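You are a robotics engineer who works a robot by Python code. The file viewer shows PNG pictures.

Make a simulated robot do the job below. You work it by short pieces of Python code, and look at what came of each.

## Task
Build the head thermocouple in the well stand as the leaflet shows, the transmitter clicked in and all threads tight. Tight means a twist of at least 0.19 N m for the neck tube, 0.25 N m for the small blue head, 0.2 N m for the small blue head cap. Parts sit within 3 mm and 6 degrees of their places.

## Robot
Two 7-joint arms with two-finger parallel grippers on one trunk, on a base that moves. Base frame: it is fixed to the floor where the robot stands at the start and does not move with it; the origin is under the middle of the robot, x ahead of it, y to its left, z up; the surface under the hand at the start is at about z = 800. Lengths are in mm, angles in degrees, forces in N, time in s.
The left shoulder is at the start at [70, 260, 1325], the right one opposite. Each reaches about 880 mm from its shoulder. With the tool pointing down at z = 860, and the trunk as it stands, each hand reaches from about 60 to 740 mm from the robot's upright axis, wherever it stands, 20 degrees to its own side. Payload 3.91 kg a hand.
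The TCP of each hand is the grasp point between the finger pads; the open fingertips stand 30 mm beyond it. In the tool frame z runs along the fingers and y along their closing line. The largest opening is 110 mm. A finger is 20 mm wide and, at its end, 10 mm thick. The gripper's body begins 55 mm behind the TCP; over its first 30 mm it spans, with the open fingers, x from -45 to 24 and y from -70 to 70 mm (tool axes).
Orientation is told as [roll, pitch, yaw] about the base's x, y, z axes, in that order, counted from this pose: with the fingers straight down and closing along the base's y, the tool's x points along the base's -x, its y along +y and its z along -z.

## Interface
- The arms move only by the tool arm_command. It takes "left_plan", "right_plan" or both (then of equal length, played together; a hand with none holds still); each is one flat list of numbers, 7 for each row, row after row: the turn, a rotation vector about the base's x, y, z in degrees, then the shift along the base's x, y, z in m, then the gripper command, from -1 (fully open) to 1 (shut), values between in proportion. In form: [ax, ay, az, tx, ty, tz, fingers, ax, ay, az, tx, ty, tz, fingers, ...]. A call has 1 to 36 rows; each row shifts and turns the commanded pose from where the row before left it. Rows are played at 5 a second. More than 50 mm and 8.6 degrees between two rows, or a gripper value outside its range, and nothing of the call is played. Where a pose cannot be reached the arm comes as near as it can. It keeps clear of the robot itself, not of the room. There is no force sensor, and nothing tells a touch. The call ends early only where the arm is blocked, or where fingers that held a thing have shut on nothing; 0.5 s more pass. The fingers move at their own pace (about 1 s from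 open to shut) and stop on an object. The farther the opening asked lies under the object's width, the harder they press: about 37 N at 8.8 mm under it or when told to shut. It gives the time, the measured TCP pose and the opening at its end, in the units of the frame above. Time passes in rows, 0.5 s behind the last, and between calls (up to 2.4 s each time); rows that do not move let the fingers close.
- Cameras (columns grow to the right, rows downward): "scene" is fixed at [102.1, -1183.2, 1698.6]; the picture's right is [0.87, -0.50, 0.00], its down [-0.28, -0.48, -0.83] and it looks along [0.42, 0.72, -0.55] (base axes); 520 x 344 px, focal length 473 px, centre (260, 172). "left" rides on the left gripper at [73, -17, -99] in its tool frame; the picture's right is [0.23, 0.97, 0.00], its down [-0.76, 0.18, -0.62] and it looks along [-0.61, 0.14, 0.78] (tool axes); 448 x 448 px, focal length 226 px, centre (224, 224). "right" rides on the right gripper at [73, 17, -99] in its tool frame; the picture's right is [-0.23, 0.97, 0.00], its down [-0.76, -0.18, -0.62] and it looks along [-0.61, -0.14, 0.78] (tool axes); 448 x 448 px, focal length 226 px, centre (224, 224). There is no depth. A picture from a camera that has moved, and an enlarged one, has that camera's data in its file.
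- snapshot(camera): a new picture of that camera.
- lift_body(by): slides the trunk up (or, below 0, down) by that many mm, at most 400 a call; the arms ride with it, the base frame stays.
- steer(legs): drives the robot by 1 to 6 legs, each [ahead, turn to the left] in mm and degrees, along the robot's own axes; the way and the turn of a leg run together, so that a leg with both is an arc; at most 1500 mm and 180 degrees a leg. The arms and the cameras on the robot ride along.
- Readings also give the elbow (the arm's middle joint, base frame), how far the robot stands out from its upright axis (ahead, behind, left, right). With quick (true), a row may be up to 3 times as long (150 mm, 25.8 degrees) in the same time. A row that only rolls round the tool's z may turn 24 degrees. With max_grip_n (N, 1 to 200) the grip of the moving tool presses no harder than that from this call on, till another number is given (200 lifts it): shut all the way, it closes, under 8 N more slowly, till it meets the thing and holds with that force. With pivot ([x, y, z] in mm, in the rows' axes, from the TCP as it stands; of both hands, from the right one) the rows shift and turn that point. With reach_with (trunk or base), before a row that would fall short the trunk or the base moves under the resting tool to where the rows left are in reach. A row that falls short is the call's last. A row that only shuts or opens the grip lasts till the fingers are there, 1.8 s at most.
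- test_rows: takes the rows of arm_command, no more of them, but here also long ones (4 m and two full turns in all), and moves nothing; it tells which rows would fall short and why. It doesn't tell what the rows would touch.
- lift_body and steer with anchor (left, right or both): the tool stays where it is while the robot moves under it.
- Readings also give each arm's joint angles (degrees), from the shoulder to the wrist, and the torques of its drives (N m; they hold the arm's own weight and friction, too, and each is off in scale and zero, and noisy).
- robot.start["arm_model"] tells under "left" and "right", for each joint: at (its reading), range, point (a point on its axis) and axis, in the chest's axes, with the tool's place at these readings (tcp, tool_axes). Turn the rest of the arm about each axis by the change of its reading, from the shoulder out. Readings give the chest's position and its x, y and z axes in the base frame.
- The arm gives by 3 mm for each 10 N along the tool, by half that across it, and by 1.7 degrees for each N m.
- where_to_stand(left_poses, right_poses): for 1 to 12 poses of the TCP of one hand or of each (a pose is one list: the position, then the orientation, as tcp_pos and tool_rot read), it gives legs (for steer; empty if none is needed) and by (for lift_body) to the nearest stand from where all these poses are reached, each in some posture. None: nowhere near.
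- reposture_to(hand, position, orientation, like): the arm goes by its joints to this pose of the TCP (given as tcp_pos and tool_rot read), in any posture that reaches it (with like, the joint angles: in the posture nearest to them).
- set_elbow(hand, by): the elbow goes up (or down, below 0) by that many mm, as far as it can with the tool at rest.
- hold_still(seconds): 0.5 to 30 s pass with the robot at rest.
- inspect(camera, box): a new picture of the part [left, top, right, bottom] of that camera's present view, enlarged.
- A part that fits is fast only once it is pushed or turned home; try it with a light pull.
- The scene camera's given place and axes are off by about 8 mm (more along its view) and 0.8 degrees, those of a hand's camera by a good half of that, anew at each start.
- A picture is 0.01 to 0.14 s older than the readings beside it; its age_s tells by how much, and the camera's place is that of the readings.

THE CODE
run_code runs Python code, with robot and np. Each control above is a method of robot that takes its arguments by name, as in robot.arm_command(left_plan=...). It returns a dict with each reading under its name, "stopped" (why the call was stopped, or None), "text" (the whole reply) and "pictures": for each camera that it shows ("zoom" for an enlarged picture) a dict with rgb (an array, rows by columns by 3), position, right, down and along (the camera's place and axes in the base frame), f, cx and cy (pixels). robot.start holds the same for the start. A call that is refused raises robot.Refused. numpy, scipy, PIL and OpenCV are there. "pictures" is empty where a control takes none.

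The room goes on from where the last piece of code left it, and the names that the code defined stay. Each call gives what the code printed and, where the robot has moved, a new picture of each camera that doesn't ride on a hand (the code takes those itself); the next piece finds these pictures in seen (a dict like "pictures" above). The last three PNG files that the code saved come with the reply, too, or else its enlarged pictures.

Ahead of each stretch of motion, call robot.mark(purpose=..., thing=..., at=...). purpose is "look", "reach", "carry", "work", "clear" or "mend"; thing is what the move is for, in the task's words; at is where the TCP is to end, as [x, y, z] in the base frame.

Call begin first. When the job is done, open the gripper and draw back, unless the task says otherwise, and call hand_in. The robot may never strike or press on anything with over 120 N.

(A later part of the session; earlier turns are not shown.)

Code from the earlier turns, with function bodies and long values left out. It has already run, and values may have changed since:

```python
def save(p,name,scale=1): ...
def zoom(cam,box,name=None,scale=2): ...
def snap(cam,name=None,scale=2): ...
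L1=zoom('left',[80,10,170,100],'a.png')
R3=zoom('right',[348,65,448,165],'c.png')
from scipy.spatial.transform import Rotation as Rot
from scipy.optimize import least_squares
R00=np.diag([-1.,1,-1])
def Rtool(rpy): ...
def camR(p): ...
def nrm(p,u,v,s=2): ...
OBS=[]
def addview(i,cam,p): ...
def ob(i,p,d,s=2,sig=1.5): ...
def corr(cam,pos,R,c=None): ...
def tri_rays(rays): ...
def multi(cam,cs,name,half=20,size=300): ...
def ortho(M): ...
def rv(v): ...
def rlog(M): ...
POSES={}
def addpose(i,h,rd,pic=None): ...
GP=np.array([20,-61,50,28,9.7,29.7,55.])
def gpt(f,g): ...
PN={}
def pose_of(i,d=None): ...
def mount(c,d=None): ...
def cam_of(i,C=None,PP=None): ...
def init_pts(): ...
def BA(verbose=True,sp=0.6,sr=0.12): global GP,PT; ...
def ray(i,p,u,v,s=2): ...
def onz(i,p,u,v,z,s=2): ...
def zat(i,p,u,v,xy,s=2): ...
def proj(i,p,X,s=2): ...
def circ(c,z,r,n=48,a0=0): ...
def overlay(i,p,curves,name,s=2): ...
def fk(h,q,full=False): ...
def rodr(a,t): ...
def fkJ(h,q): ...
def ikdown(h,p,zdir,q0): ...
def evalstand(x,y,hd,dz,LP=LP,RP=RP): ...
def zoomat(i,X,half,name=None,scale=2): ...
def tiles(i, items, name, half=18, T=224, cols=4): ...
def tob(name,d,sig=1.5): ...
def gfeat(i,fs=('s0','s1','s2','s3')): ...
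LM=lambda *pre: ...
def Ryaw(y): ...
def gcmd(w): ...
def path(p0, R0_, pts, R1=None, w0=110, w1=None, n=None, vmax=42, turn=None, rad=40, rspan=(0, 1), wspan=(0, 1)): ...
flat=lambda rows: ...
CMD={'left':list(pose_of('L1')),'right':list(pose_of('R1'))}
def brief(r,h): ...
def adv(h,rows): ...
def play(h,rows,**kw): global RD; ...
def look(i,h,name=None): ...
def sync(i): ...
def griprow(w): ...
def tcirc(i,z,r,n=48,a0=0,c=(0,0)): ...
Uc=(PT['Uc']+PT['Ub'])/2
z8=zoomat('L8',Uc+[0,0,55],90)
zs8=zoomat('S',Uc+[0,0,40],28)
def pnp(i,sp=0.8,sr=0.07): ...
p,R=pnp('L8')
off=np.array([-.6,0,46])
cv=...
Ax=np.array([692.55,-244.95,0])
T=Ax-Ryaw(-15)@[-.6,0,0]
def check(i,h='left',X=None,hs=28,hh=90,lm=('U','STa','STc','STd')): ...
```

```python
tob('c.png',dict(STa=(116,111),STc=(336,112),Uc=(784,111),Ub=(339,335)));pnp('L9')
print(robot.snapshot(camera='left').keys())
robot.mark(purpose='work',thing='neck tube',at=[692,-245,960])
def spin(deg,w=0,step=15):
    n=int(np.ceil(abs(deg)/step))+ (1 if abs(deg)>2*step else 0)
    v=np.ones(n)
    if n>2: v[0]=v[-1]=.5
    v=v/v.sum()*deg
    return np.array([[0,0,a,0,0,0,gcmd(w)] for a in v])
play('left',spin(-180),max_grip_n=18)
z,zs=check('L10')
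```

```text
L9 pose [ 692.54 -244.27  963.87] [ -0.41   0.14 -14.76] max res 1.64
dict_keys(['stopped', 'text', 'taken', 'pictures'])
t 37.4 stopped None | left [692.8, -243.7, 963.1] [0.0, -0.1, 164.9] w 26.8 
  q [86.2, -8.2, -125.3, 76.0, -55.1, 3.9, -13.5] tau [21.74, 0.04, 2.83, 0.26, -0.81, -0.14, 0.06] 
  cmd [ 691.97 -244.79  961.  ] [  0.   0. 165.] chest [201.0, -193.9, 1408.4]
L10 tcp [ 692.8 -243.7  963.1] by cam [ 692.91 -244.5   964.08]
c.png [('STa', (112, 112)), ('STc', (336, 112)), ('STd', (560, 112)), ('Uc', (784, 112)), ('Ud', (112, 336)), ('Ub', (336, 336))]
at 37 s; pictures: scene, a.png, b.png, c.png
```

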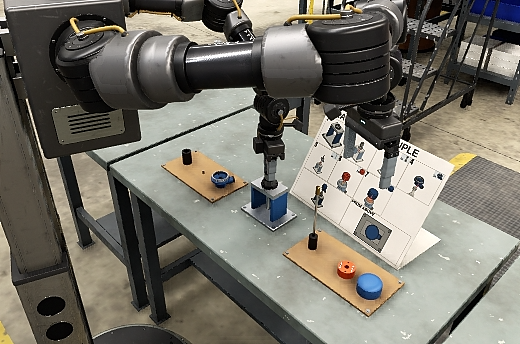

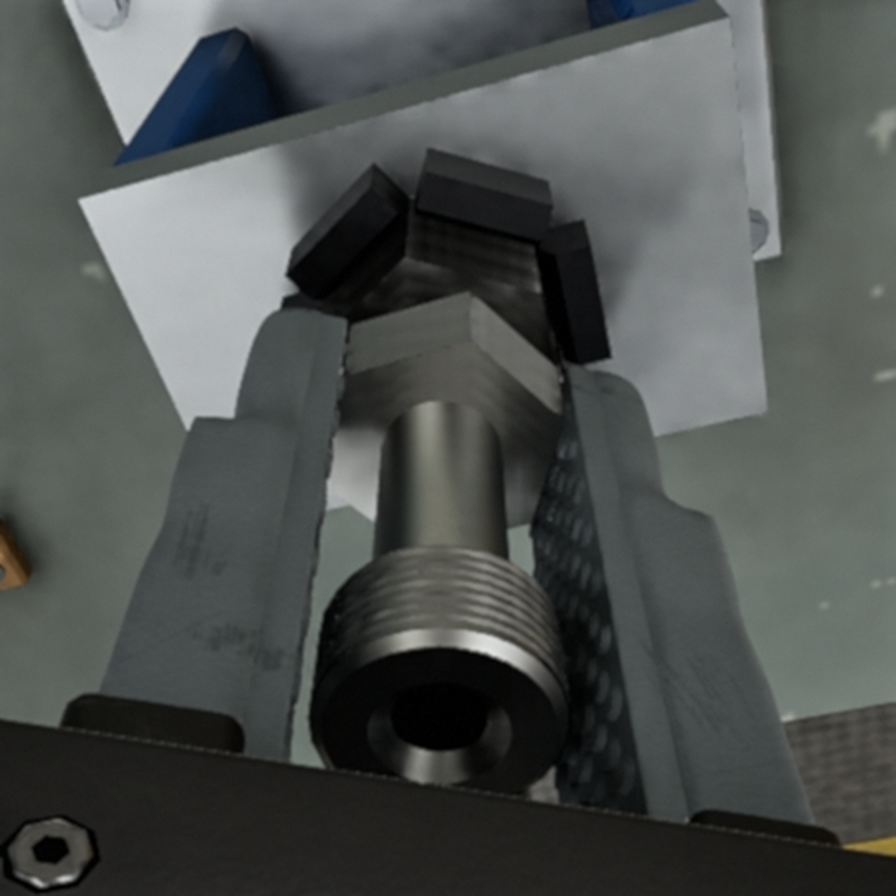

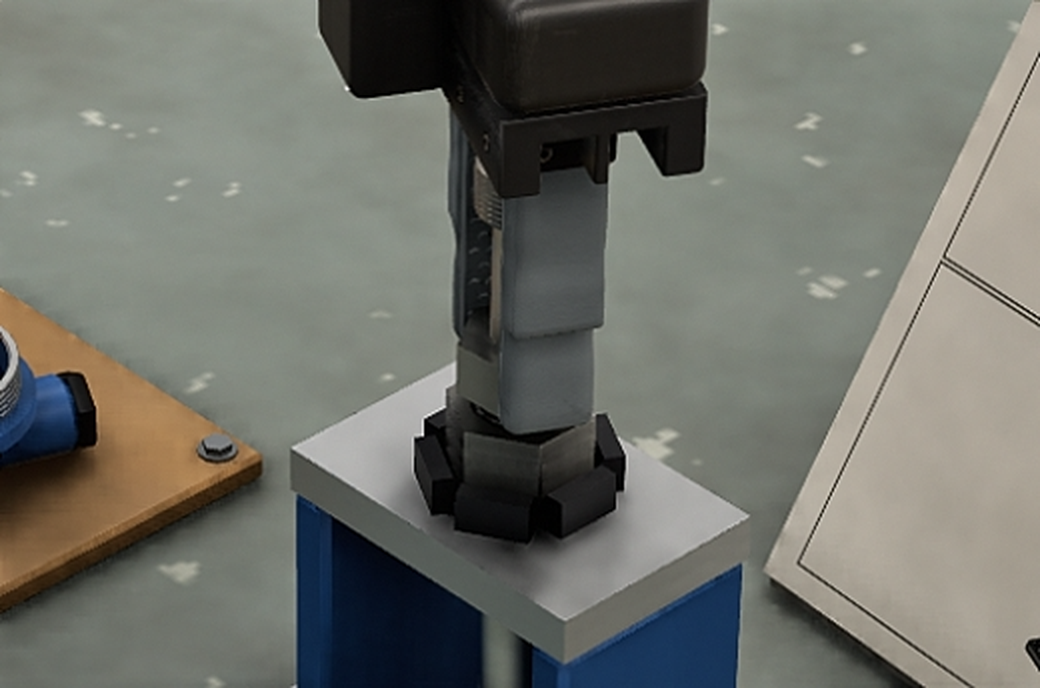

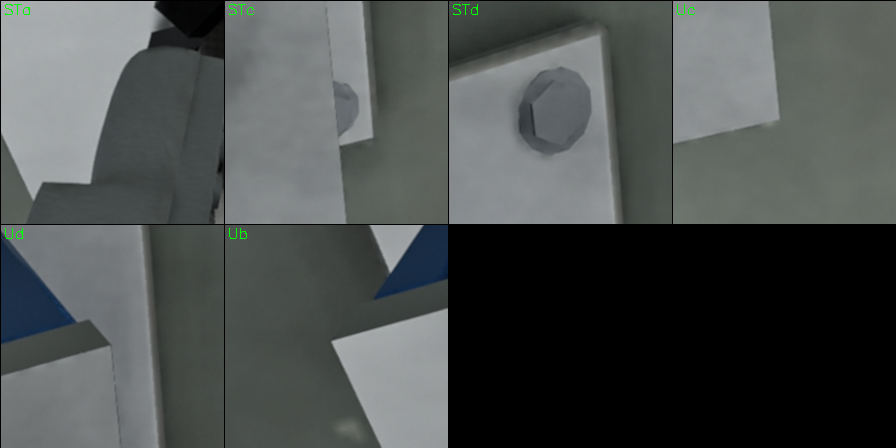

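```python
tob('c.png',dict(STd=(560,114),Uc=(779,121),Ud=(110,346),Ub=(331,342)));pnp('L10')
for k in range(3):
    r=play('left',spin(-50,step=17))
    if r['stopped'] or abs(r['left_joint torques'][6]-0.1)>0.33 or r['left_grip_width']>27.6: break
z,zs=check('L11')
```

```text
L10 pose [ 693.4  -244.57  962.69] [  0.06  -0.15 164.94] max res 1.74
t 38.6 stopped None | left [692.9, -243.5, 962.9] [0.5, 0.3, 115.0] w 26.8 
  q [86.9, -8.3, -126.6, 76.6, -53.6, 4.5, -62.6] tau [22.15, 1.87, 2.83, 0.09, -1.05, -0.39, 0.13] 
  cmd [ 691.97 -244.79  961.  ] [  0.   0. 115.] chest [201.3, -194.3, 1407.9]
t 39.8 stopped None | left [692.4, -243.4, 962.4] [-0.2, 0.2, 64.8] w 26.8 
  q [87.0, -8.4, -126.7, 76.9, -53.7, 4.2, -112.3] tau [21.4, 0.89, 2.54, 0.82, -1.06, 0.19, 0.09] 
  cmd [ 691.97 -244.79  961.  ] [ 0.  0. 65.] chest [200.1, -193.2, 1405.9]
t 40.9 stopped None | left [692.6, -243.3, 962.2] [-0.3, 0.2, 15.1] w 26.8 
  q [89.2, -10.0, -131.5, 77.6, -48.8, 7.0, -159.2] tau [21.4, 1.33, 1.49, -0.24, -1.39, 0.04, 0.08] 
  cmd [ 691.97 -244.79  961.  ] [ 0.  0. 15.] chest [200.1, -193.1, 1406.2]
L11 tcp [ 692.6 -243.3  962.2] by cam [ 692.94 -245.4   963.34]
c.png [('STa', (112, 112)), ('STc', (336, 112)), ('STd', (560, 112)), ('Uc', (784, 112)), ('Ud', (112, 336)), ('Ub', (336, 336))]
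at 41 s; pictures: scene, a.png, b.png, c.png
```

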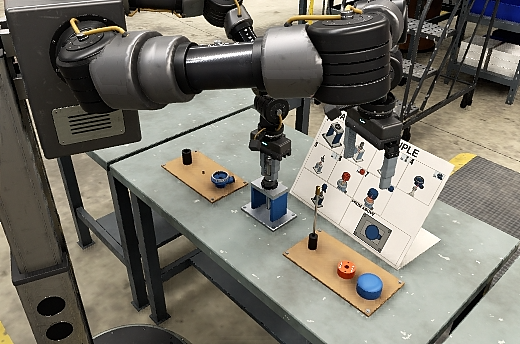

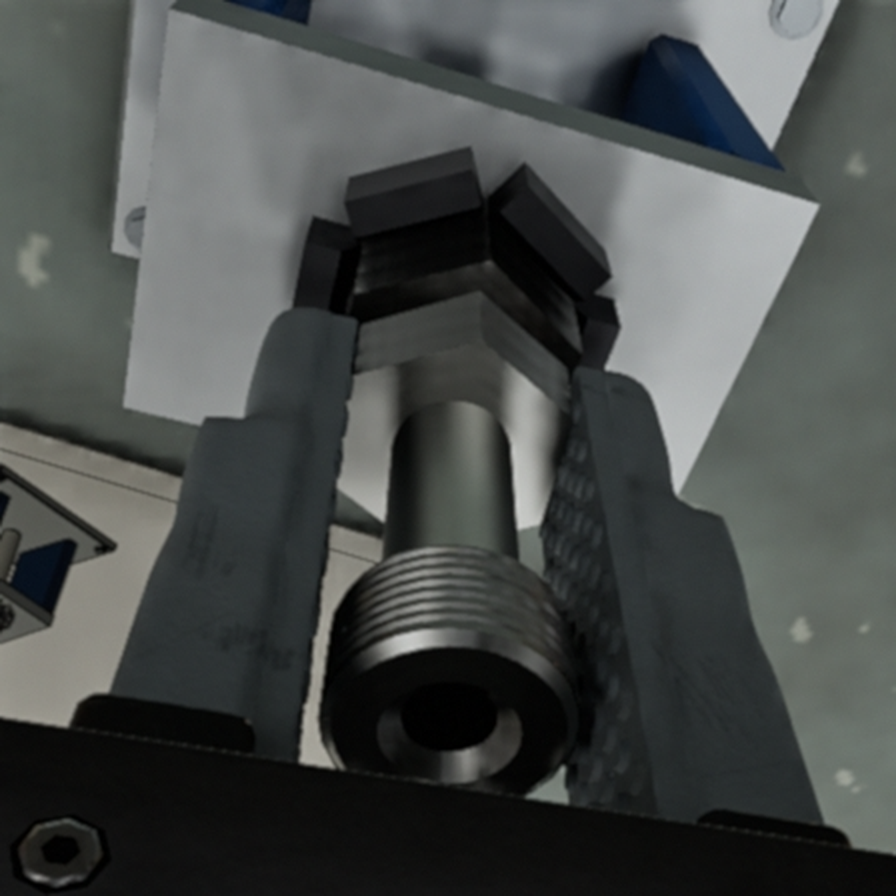

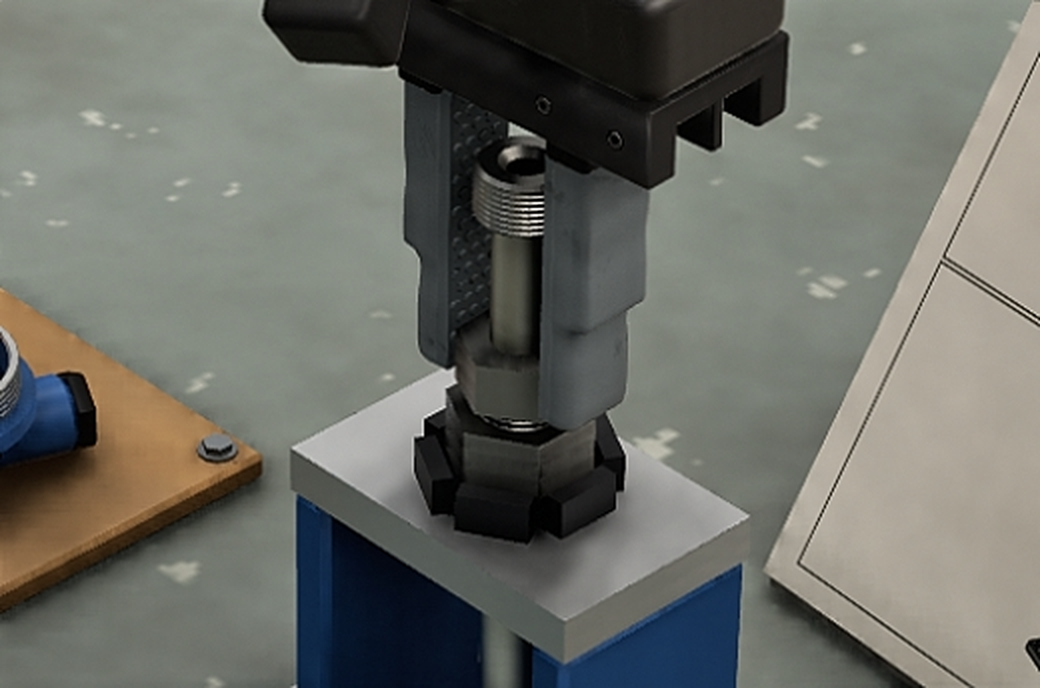

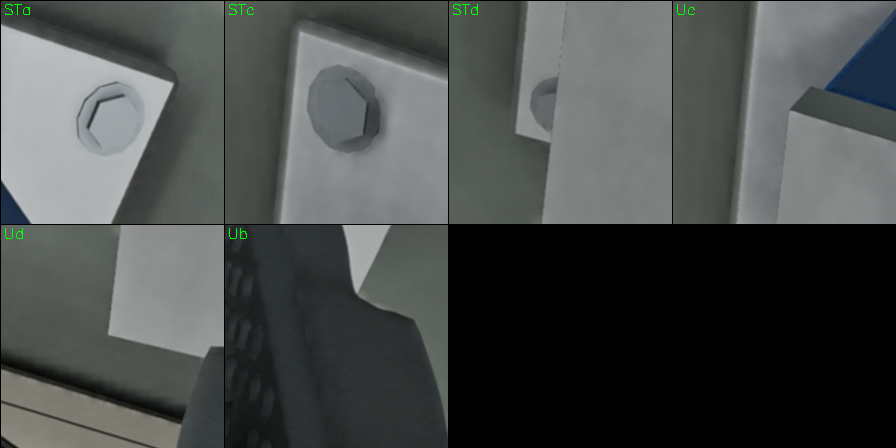

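```python
tob('c.png',dict(STa=(113,122),STc=(341,110),Uc=(790,111),Ud=(108,334)))
ob('S',zs,{'g:s0@L11':(615,139),'g:s1@L11':(544,105)})
for k in('L3','L7'): POSES.pop(k);PN.pop(k)
BA(['U','pin'],sp=0.8,sr=0.08);print(pose_of('L11')[0])
Uc=(PT['Uc']+PT['Ub'])/2;print(Uc)
rows=np.vstack([griprow(43),spin(300,43,22),[[0,0,0,0,-.0012,0,gcmd(43)]]])
play('left',rows)
look('L12','left');tiles('L12',LM('U','STa','STc','STd'),'c.png');z=zoomat('L12',Uc+[0,0,40],90,'a.png')
```

```text
cost 90.8271178426138 rms 0.5717667441519639 G [ 23.28 -64.32  45.96  25.24   9.67  29.68  55.65]
scene [ 4.37  4.46 16.09 -0.27  0.39 -0.35] [1.24 1.07 1.28 0.04 0.05 0.04]
left [ 0.64  1.68 -0.17 -0.29 -0.17  0.21] [0.11 0.32 0.58 0.06 0.05 0.03]
right [-3.19  0.16  0.68 -0.31  0.15  0.21] [0.11 0.32 0.58 0.06 0.05 0.04]
  out L11 STa [ 0.8  -4.32]
  out L11 Ud [2.77 0.25]
L0 [ 0.49 -0.46 -1.03 -0.03 -0.01 -0.06]
R0 [-0.01 -0.13 -0.02 -0.04 -0.   -0.1 ]
R1 [-0.22  0.6   0.66 -0.06  0.02  0.01]
L1 [-0.68 -0.15  0.28 -0.02 -0.07 -0.03]
L2 [-0.17 -0.6   0.71  0.03 -0.04 -0.06]
L4 [-0.74 -0.96  0.35 -0.02 -0.04 -0.02]
L5 [ 0.28 -0.01 -0.28 -0.01 -0.06 -0.13]
L6 [ 0.2  -0.71  0.37 -0.03 -0.03 -0.06]
L8 [-1.38 -1.93 -0.52 -0.03  0.    0.03]
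L9 [ 0.69 -0.52 -1.01  0.11  0.   -0.08]
L10 [ 0.29 -0.6   0.07 -0.05  0.04  0.03]
L11 [ 0.53 -1.    0.66  0.03  0.13  0.09]
pinL [630.45 -37.97 850.7 ] [0.33 0.31 0.66]
pinR [626.22 -70.61 850.73] [0.3  0.3  0.65]
Uc [ 673.53 -296.2   903.63] [0.27 0.24 0.63]
Ud [ 731.93 -283.04  903.6 ] [0.3  0.26 0.63]
Ub [ 711.52 -193.23  903.52] [0.27 0.25 0.63]
[ 693.13 -244.3   962.86]
[ 692.53 -244.71  903.58]
t 45.0 stopped None | left [694.2, -242.5, 961.5] [-0.2, 0.3, -44.9] w 42.9 
  q [74.6, -3.5, -102.1, 70.3, -74.2, -11.1, 124.0] tau [20.89, -1.74, 5.05, 2.87, -0.2, 0.3, 0.11] 
  cmd [ 691.97 -245.99  961.  ] [  0.   0. -45.] chest [202.7, -192.8, 1406.7]
L12 tcp [ 694.2 -242.5  961.5] by cam [ 693.97 -243.57  961.07]
c.png [('STa', (112, 112)), ('STc', (336, 112)), ('STd', (560, 112)), ('Uc', (784, 112)), ('Ud', (112, 336)), ('Ub', (336, 336))]
at 45 s; pictures: scene, c.png, a.png
```

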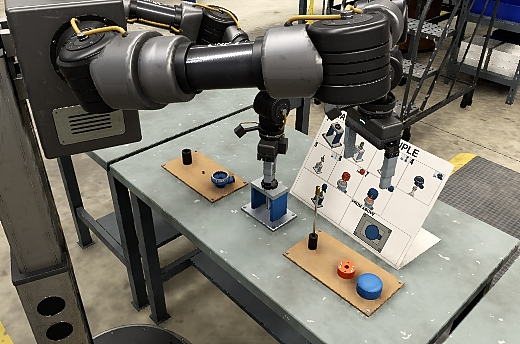

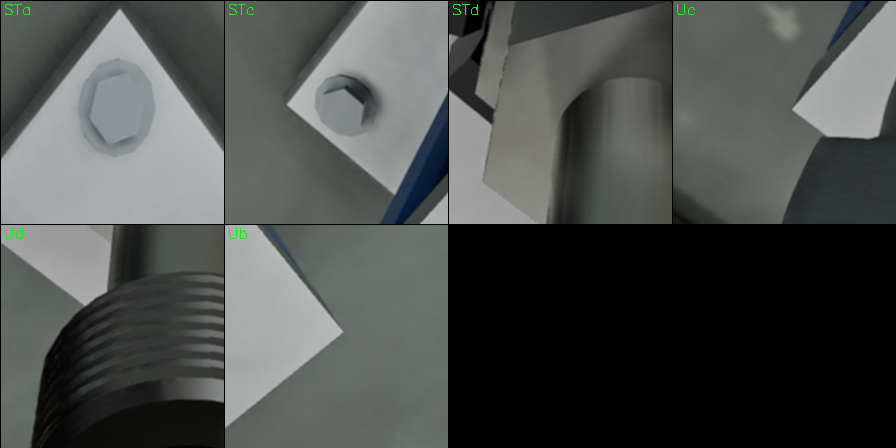

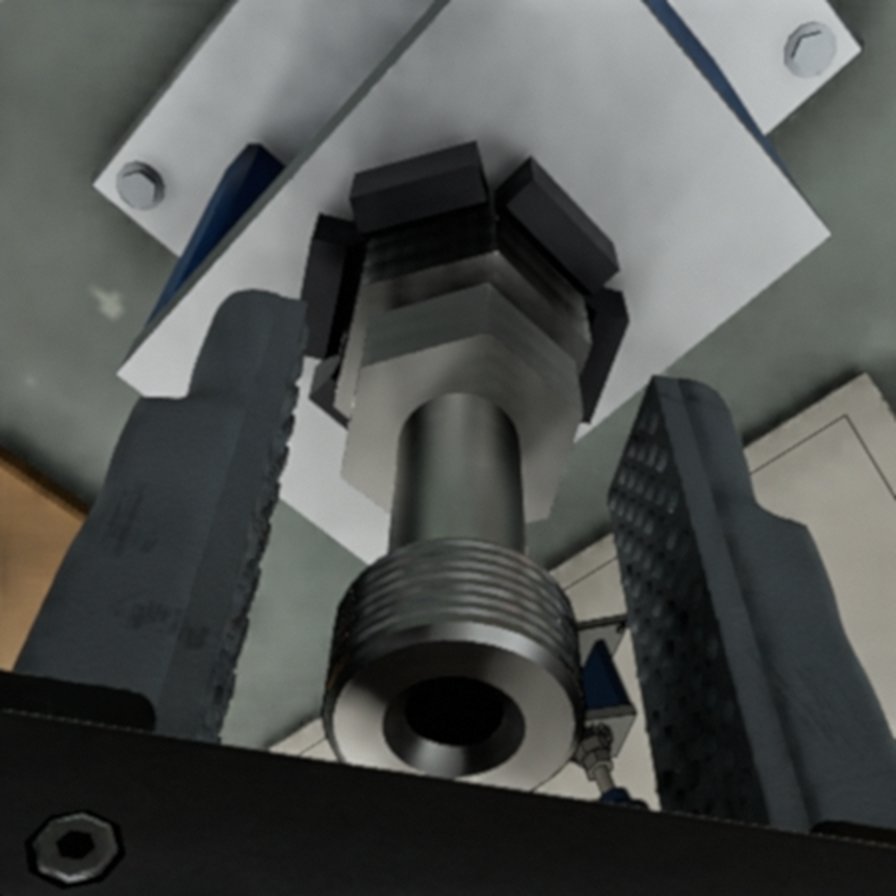

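```python
OBS[:]=[o for o in OBS if not(o[0]=='L11' and o[1]=='STa')]
tob('c.png',dict(STa=(117,108),STc=(343,110),Uc=(792,109),Ub=(343,332)));p,R=pnp('L12')
CMD['left'][0]=p.copy();d=Uc-p
play('left',[[0,0,0,d[0]/1000,d[1]/1000,0,gcmd(36)],griprow(0)[0]])
tot=330
for k in range(7):
    r=play('left',spin(-40,step=14));tot+=40
    if r['stopped'] or abs(r['left_joint torques'][6]-0.1)>0.15 or r['left_grip_width']>27.6: break
print(tot)
z,zs=check('L13')
```

```text
L12 pose [ 693.87 -243.91  961.66] [ -0.23   0.2  -44.89] max res 1.76
t 47.2 stopped None | left [692.2, -244.4, 962.4] [-0.3, 0.3, -44.9] w 26.7 
  q [74.5, -3.7, -102.0, 70.1, -74.4, -11.0, 124.1] tau [21.14, -3.56, 5.1, 3.96, 0.07, 0.6, 0.17] 
  cmd [ 692.53 -244.71  961.66] [  0.   0. -45.] chest [202.9, -192.3, 1406.8]
t 48.4 stopped None | left [692.0, -244.6, 962.2] [-0.2, 0.3, -84.9] w 26.7 
  q [78.5, -5.0, -110.0, 71.7, -68.5, -5.3, 87.9] tau [20.84, -2.16, 3.91, 2.83, -0.31, 0.48, 0.18] 
  cmd [ 692.53 -244.71  961.66] [  0.   0. -85.] chest [202.5, -192.8, 1407.2]
t 49.5 stopped None | left [691.8, -244.2, 962.1] [-0.5, 0.0, -125.0] w 26.7 
  q [82.8, -6.9, -118.5, 73.8, -61.8, 0.3, 52.6] tau [22.78, -2.0, 5.22, 0.94, 0.13, 0.13, 0.14] 
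  cmd [ 692.53 -244.71  961.66] [   0.    0. -125.] chest [202.4, -192.7, 1406.5]
t 50.6 stopped None | left [692.0, -244.5, 961.6] [-0.5, 0.1, -165.0] w 26.7 
  q [85.7, -8.7, -124.6, 75.3, -56.5, 3.5, 16.6] tau [22.25, -1.43, 4.98, 0.45, 0.57, 0.21, 0.08] 
  cmd [ 692.53 -244.71  961.66] [   0.    0. -165.] chest [202.6, -192.4, 1407.4]
t 51.7 stopped None | left [692.0, -244.1, 961.4] [-0.4, 0.1, 154.7] w 26.7 
  q [85.7, -8.5, -124.8, 75.6, -56.2, 3.1, -23.7] tau [21.84, -1.62, 5.59, -0.03, 0.61, 0.0, 0.06] 
  cmd [ 692.53 -244.71  961.66] [  0.   0. 155.] chest [202.2, -191.8, 1407.1]
t 52.9 stopped None | left [692.2, -243.9, 962.4] [-0.1, -0.3, 115.1] w 26.7 
  q [86.0, -8.7, -125.4, 75.6, -55.5, 3.8, -63.2] tau [21.8, -1.24, 5.39, 0.05, 0.49, 0.01, 0.02] 
  cmd [ 692.53 -244.71  961.66] [  0.   0. 115.] chest [204.0, -192.7, 1408.2]
t 54.2 stopped None | left [692.4, -243.9, 962.2] [-0.1, -0.2, 74.7] w 26.7 
  q [86.2, -8.6, -125.7, 76.1, -55.1, 3.5, -103.1] tau [22.54, -2.68, 6.08, 1.47, 0.68, 0.61, 0.05] 
  cmd [ 692.53 -244.71  961.66] [ 0.  0. 75.] chest [202.2, -193.0, 1407.4]
t 55.3 stopped None | left [692.7, -244.1, 962.0] [0.2, -0.1, 35.0] w 26.7 
  q [87.4, -9.6, -128.5, 76.3, -52.4, 5.3, -141.4] tau [22.57, -2.37, 6.09, 1.43, 0.87, 0.68, 0.05] 
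  cmd [ 692.53 -244.71  961.66] [ 0.  0. 35.] chest [201.9, -193.0, 1407.9]
610
L13 tcp [ 692.7 -244.1  962. ] by cam [ 692.99 -245.75  961.02]
c.png [('STa', (112, 112)), ('STc', (336, 112)), ('STd', (560, 112)), ('Uc', (784, 112)), ('Ud', (112, 336)), ('Ub', (336, 336))]
at 55 s; pictures: scene, a.png, b.png, c.png
```

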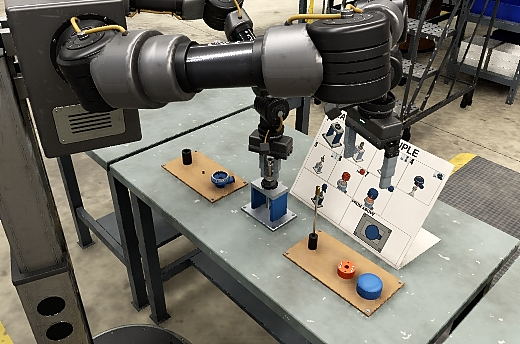

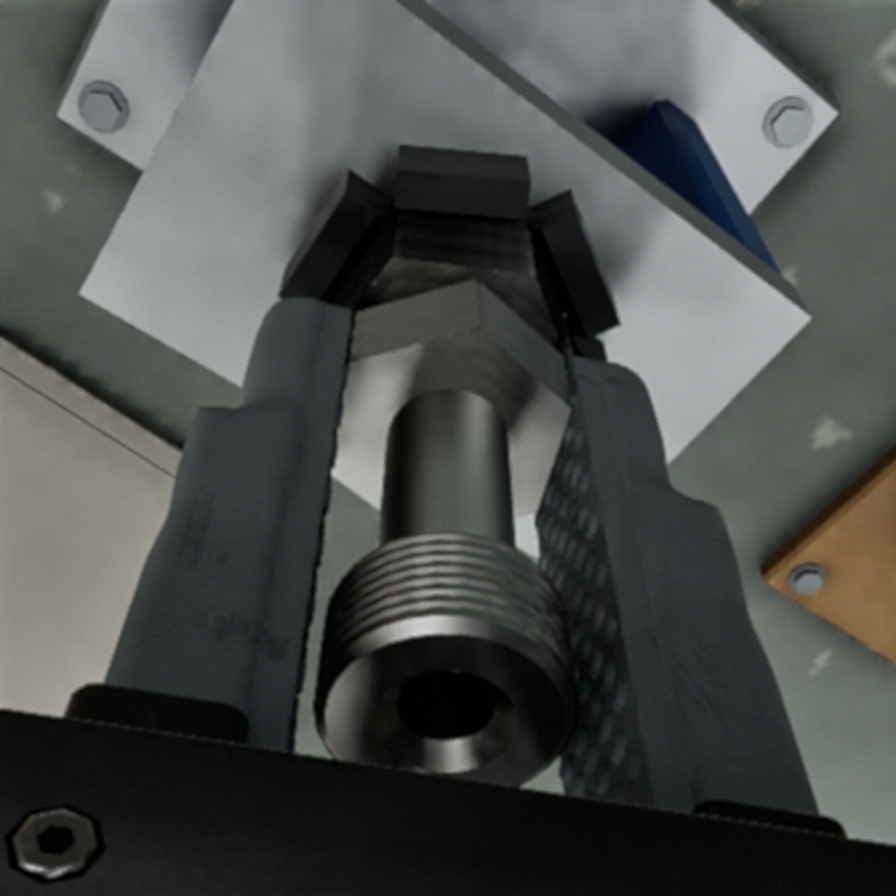

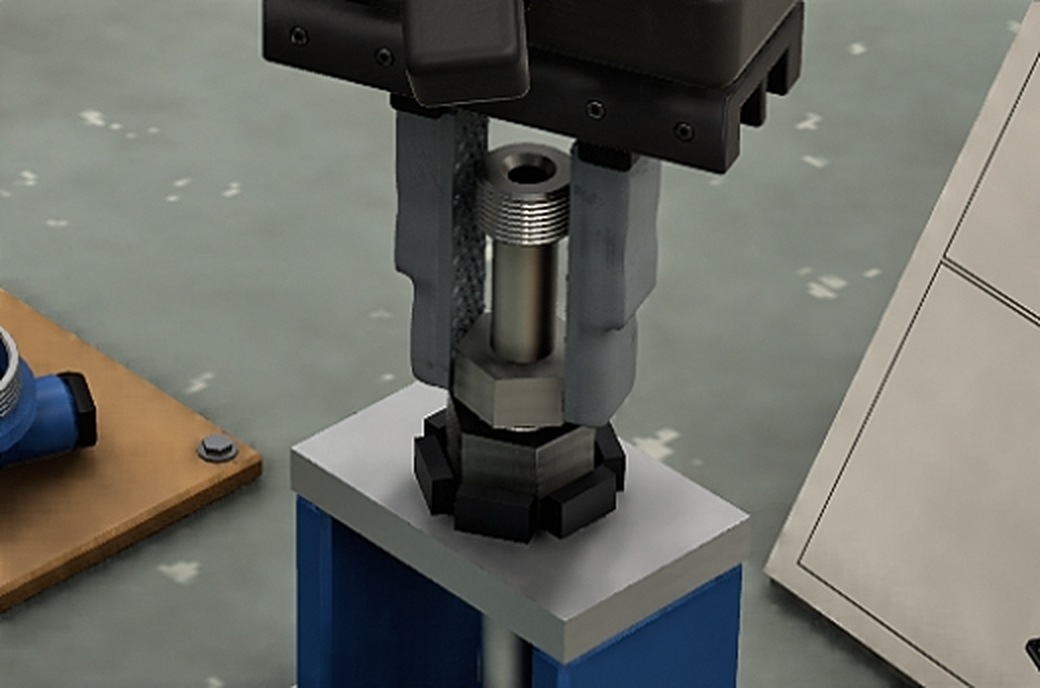

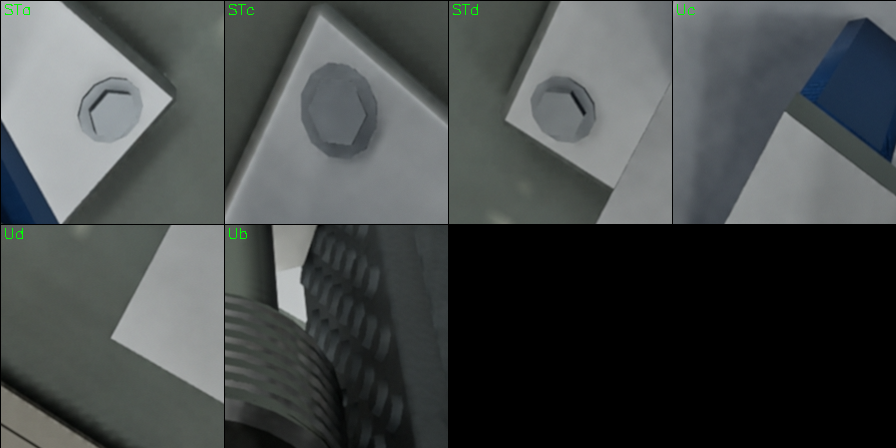

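```python
tob('c.png',dict(STa=(114,115),STc=(336,114),STd=(561,113),Uc=(785,111),Ud=(110,338)))
ob('S',zs,{'g:s0@L13':(685,131),'g:s1@L13':(596,109),'g:s2@L13':(385,57),'g:s3@L13':(299,35)})
p,R=pnp('L13')
a=np.radians(215);print('hex bottom',zat('S',zs,494,427,Uc[:2]+15.6*np.array([np.cos(a),np.sin(a)])),'top',zat('S',zs,528,168,Uc))
a=np.radians(251);print('well top',zat('S',zs,536,448,Uc[:2]+18*np.array([np.cos(a),np.sin(a)])))
rows=np.vstack([griprow(43),spin(300,43,22),[[0,0,0,0,0,-.001,gcmd(36)]],griprow(0),[[0,0,-5,0,0,-.001,1]]])
play('left',rows);tot+=5
for k in range(7):
    r=play('left',spin(-45,step=15));tot+=45
    if r['stopped'] or abs(r['left_joint torques'][6]-0.1)>0.15 or r['left_grip_width']>27.6: break
print(tot)
z,zs=check('L14')
```

```text
L13 pose [ 692.85 -244.92  961.17] [ 0.16 -0.08 34.98] max res 1.22
hex bottom [ 679.71 -253.64  928.86] top [ 692.67 -244.8   990.02]
well top [ 686.26 -261.48  925.53]
t 60.8 stopped None | left [692.5, -244.3, 962.0] [0.0, 0.0, -29.7] w 26.7 
  q [73.0, -3.4, -99.6, 69.4, -75.7, -13.3, 137.9] tau [20.04, -3.92, 4.97, 4.25, 0.02, 0.72, 0.08] 
  cmd [ 692.53 -244.71  959.66] [  0.   0. -30.] chest [202.0, -193.2, 1408.7]
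t 62.1 stopped None | left [692.5, -245.0, 960.7] [0.1, 0.3, -74.9] w 26.7 
  q [77.8, -4.9, -108.9, 71.6, -69.4, -6.7, 97.5] tau [19.65, -4.07, 4.67, 2.98, 0.44, 0.92, 0.04] 
  cmd [ 692.53 -244.71  959.66] [  0.   0. -75.] chest [203.2, -192.4, 1406.5]
t 63.3 stopped None | left [692.4, -245.0, 960.5] [0.0, 0.3, -119.9] w 26.7 
  q [82.4, -6.9, -118.5, 73.8, -61.8, -0.5, 57.6] tau [19.16, -3.71, 5.11, 2.92, 0.58, 0.91, 0.13] 
  cmd [ 692.53 -244.71  959.66] [   0.    0. -120.] chest [202.5, -192.7, 1407.8]
t 64.6 stopped None | left [692.4, -244.8, 960.2] [-0.3, 0.2, -164.9] w 26.7 
  q [85.8, -8.8, -125.5, 75.3, -55.4, 3.7, 16.7] tau [19.97, -2.24, 4.89, 0.83, 0.51, 0.54, 0.09] 
  cmd [ 692.53 -244.71  959.66] [   0.    0. -165.] chest [202.2, -192.8, 1407.7]
t 65.9 stopped None | left [692.5, -245.5, 959.8] [-0.3, -0.1, 150.1] w 26.7 
  q [86.0, -8.7, -125.6, 75.7, -55.3, 3.5, -28.0] tau [20.33, -2.18, 4.73, 0.8, 0.61, 0.28, 0.09] 
  cmd [ 692.53 -244.71  959.66] [  0.   0. 150.] chest [203.1, -192.9, 1407.0]
t 67.1 stopped None | left [692.6, -245.3, 959.6] [-0.3, 0.0, 105.1] w 26.7 
  q [85.9, -8.6, -125.5, 75.9, -55.2, 3.2, -73.0] tau [21.19, -1.27, 5.17, 1.05, 0.28, 0.61, 0.08] 
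  cmd [ 692.53 -244.71  959.66] [  0.   0. 105.] chest [203.3, -192.7, 1407.2]
t 68.4 stopped None | left [692.9, -245.3, 959.4] [0.1, -0.1, 60.2] w 26.7 
  q [85.7, -8.5, -125.3, 75.6, -55.4, 3.4, -118.2] tau [20.54, -2.61, 4.8, 1.44, 0.61, 0.85, -0.01] 
  cmd [ 692.53 -244.71  959.66] [ 0.  0. 60.] chest [203.5, -192.7, 1407.4]
t 69.6 stopped None | left [692.4, -244.3, 959.3] [0.0, 0.1, 15.2] w 26.7 
  q [88.7, -10.4, -131.5, 77.0, -49.1, 6.6, -159.2] tau [20.87, -1.91, 4.76, 1.44, 0.43, 0.67, 0.03] 
  cmd [ 692.53 -244.71  959.66] [ 0.  0. 15.] chest [203.5, -193.1, 1407.3]
930
L14 tcp [ 692.4 -244.3  959.3] by cam [ 693.26 -245.7   958.97]
c.png [('STa', (112, 112)), ('STc', (336, 112)), ('STd', (560, 112)), ('Uc', (784, 112)), ('Ud', (112, 336)), ('Ub', (336, 336))]
at 70 s; pictures: scene, a.png, b.png, c.png
```

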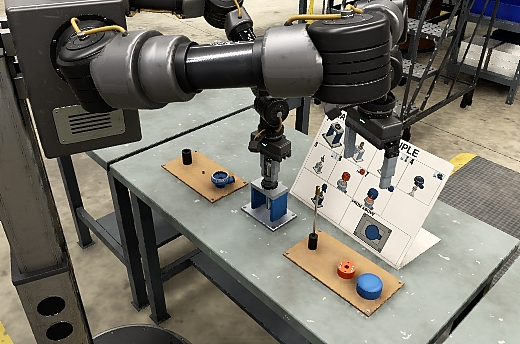

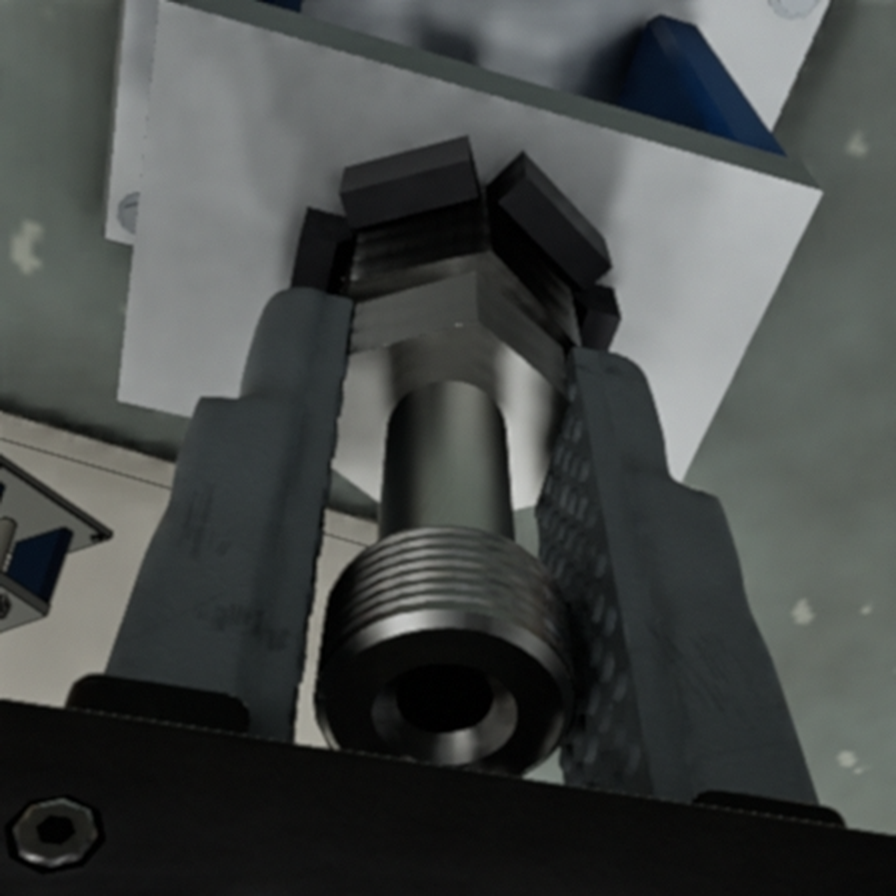

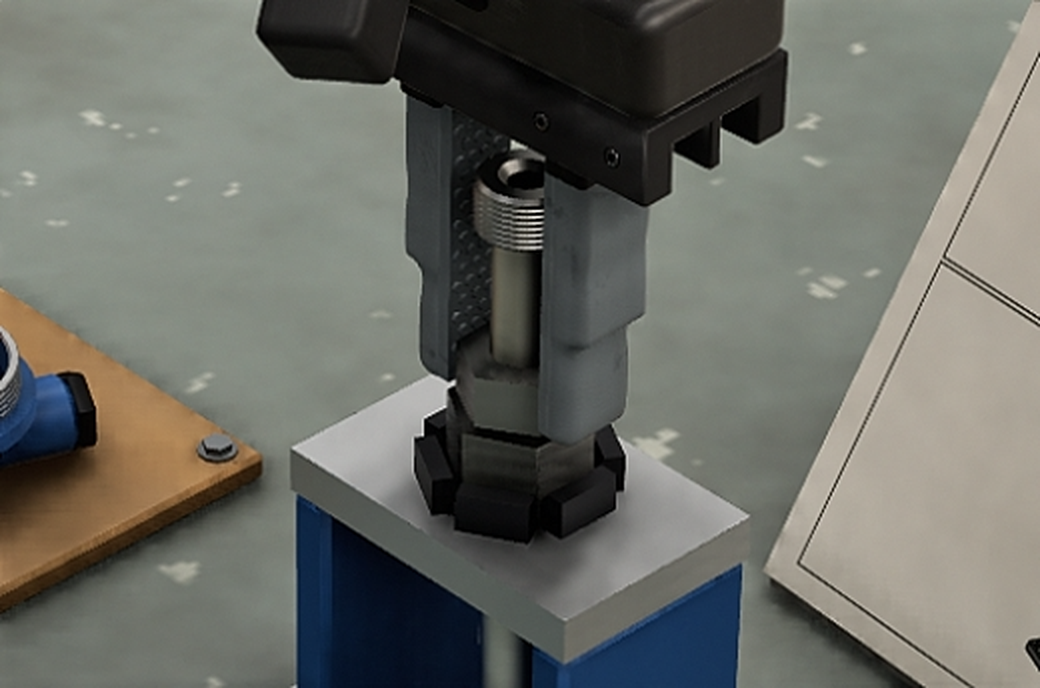

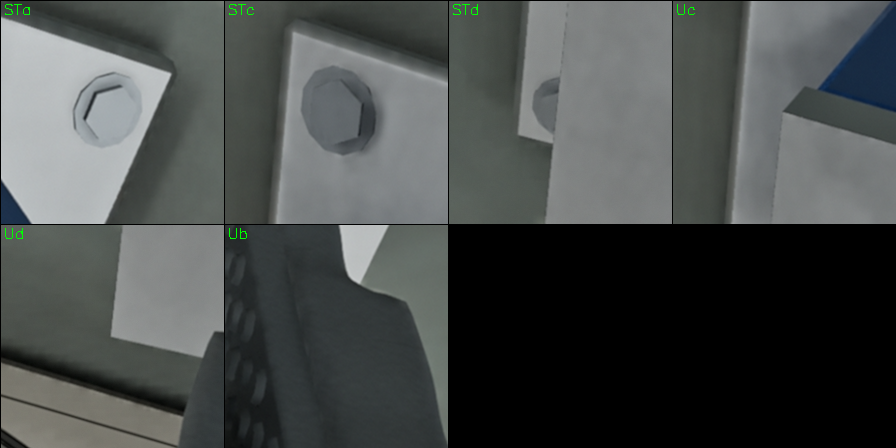

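```python
tob('c.png',dict(STa=(110,113),STc=(335,112),Uc=(783,113),Ud=(111,336)))
ob('S',zs,{'g:s0@L14':(612,157),'g:s1@L14':(542,121)});p,R=pnp('L14')
rows=np.vstack([griprow(43),spin(300,43,22),griprow(0),[[0,0,-5,0,0,-.001,1]]])
play('left',rows);tot+=5
for k in range(8):
    r=play('left',spin(-37,step=19));tot+=37
    if r['stopped'] or abs(r['left_joint torques'][6]-0.08)>0.15 or r['left_grip_width']>27.5: break
print(tot)
z,zs=check('L15')
```

```text
L14 pose [ 692.64 -244.88  959.41] [-0.04  0.06 15.24] max res 1.02
t 75.3 stopped None | left [692.7, -244.8, 959.8] [-0.3, 0.2, -49.8] w 26.7 
  q [74.7, -3.9, -103.1, 69.8, -73.3, -10.4, 119.1] tau [19.9, -3.69, 4.86, 3.65, 0.18, 0.68, 0.05] 
  cmd [ 692.53 -244.71  958.66] [  0.   0. -50.] chest [203.1, -192.8, 1407.4]
t 76.1 stopped None | left [691.5, -244.8, 959.5] [-0.4, 0.1, -87.2] w 26.7 
  q [78.7, -5.2, -111.0, 71.6, -67.7, -4.8, 85.8] tau [18.98, -2.87, 3.81, 2.85, -0.11, 0.52, 0.18] 
  cmd [ 692.53 -244.71  958.66] [  0.   0. -87.] chest [202.9, -192.8, 1406.9]
t 77.0 stopped None | left [691.1, -244.8, 959.3] [-0.3, 0.2, -124.1] w 26.7 
  q [82.7, -7.1, -119.2, 73.6, -61.1, 0.3, 53.7] tau [19.69, -1.62, 4.74, 2.05, 0.14, 0.56, 0.16] 
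  cmd [ 692.53 -244.71  958.66] [   0.    0. -124.] chest [203.0, -193.1, 1407.4]
t 77.8 stopped None | left [692.7, -244.3, 959.5] [-0.5, 0.0, -160.9] w 26.7 
  q [85.2, -8.6, -124.5, 75.0, -56.5, 3.1, 20.1] tau [21.72, -1.92, 5.69, 0.84, 0.71, 0.2, 0.2] 
  cmd [ 692.53 -244.71  958.66] [   0.    0. -161.] chest [203.3, -193.2, 1407.5]
t 78.7 stopped None | left [692.1, -244.8, 958.6] [-0.3, 0.0, 162.4] w 26.7 
  q [85.9, -8.7, -125.9, 75.7, -54.9, 3.5, -15.4] tau [20.74, -1.93, 5.12, 1.11, 0.8, 0.03, -0.26] 
  cmd [ 692.53 -244.71  958.66] [  0.   0. 162.] chest [202.8, -193.0, 1407.0]
1083
L15 tcp [ 692.1 -244.8  958.6] by cam [ 693.72 -245.33  959.55]
c.png [('STa', (112, 112)), ('STc', (336, 112)), ('STd', (560, 112)), ('Uc', (784, 112)), ('Ud', (112, 336)), ('Ub', (336, 336))]
at 79 s; pictures: scene, a.png, b.png, c.png
```

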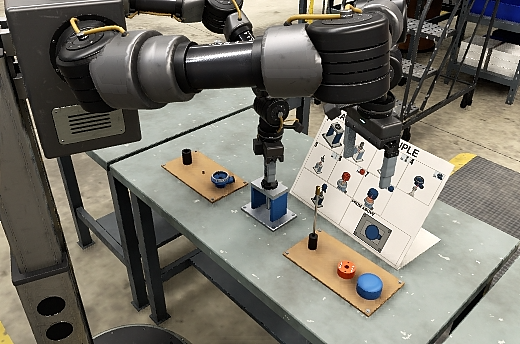

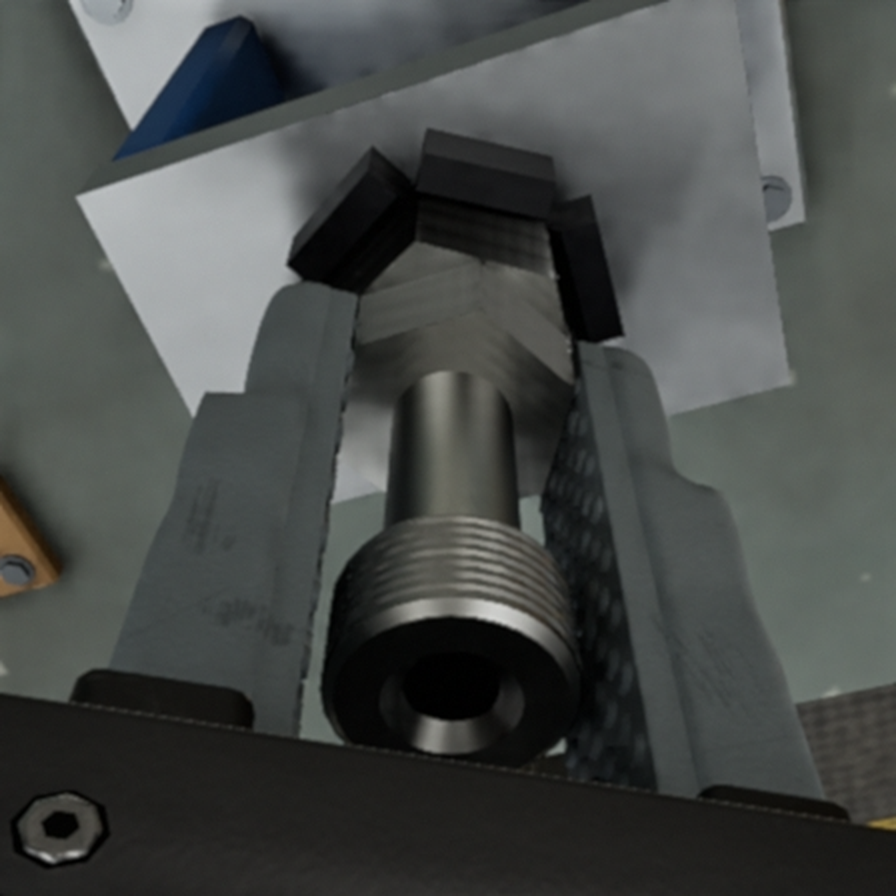

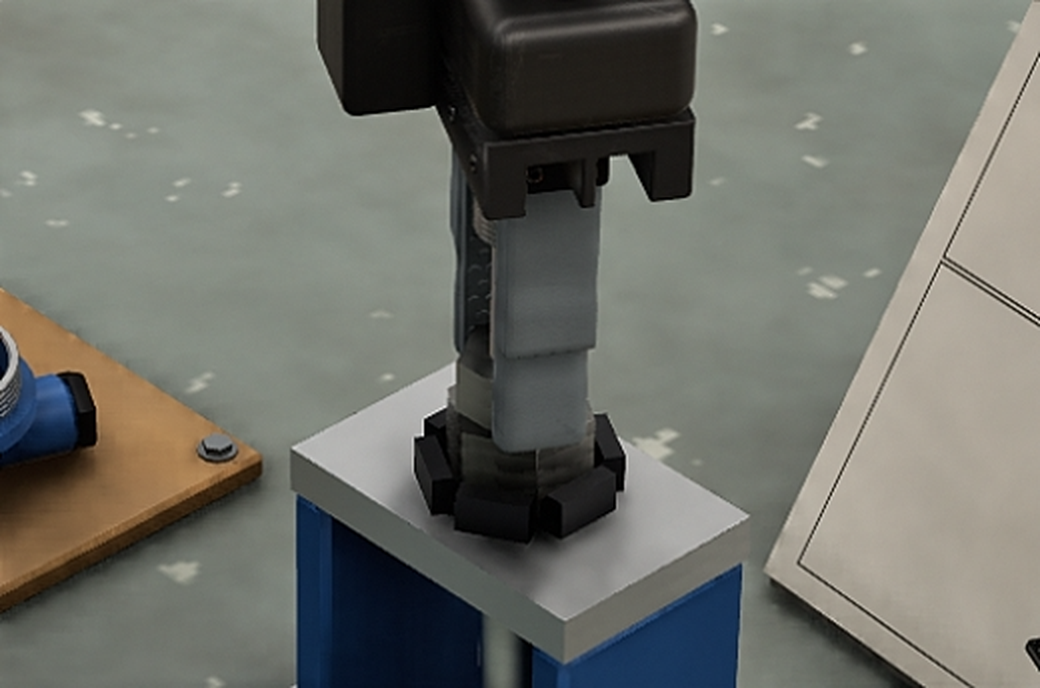

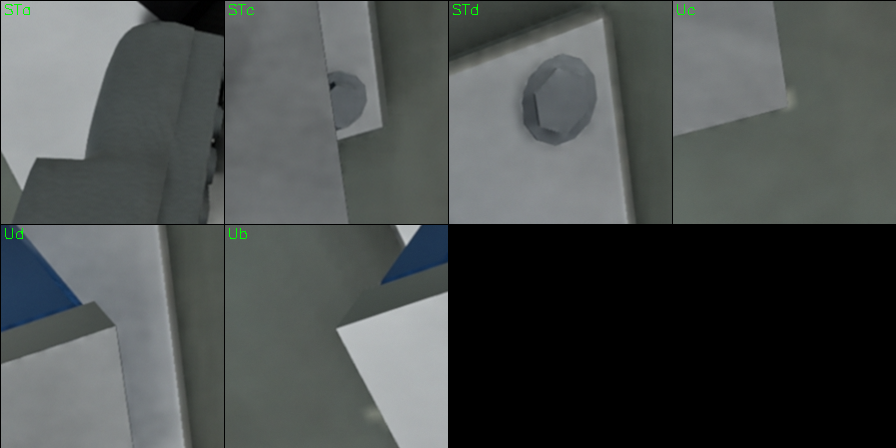

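```python
tob('c.png',dict(STd=(564,101),Uc=(788,107),Ud=(115,326),Ub=(336,328)));p,R=pnp('L15')
play('left',spin(-1.5))
Hc=(PT['pinL']+PT['pinR'])/2;d=PT['pinL']-PT['pinR'];print(Hc,np.degrees(np.arctan2(d[1],d[0])))
zs=zoomat('S',Hc-[0,0,20],20)
a=np.radians(-7.4);e=np.array([np.cos(a),np.sin(a),0]);n=np.array([-e[1],e[0],0])
gl=lambda s,r,zc:np.array([[Hc[0],Hc[1],zc]+e*s+r*np.cos(t)*n+r*np.sin(t)*np.array([0,0,1]) for t in np.linspace(0,2*np.pi,30)])
cv=[circ(Hc,808,16.5),circ(Hc,846.8,26),circ(Hc,836,30),circ(Hc,836.5,6.3),circ(Hc,831.5,30),gl(43,10,820)]
overlay('S',zs,cv,'a.png');overlay('R0',R3,cv,'b.png');overlay('L0',L1,cv,'c.png')
```

```text
L15 pose [ 691.97 -244.79  958.84] [ -0.2    0.01 162.47] max res 2.19
t 79.3 stopped None | left [692.1, -244.8, 958.6] [-0.2, 0.0, 161.2] w 26.8 
  q [86.0, -8.8, -126.1, 75.6, -54.7, 3.8, -16.7] tau [20.66, -2.8, 4.8, 0.84, 0.75, 0.15, -0.34] 
  cmd [ 692.53 -244.71  958.66] [  0.    0.  160.5] chest [201.6, -193.7, 1406.7]
[628.33 -54.29 850.71] 82.61385564281622
at 79 s; pictures: scene, a.png, b.png, c.png
```

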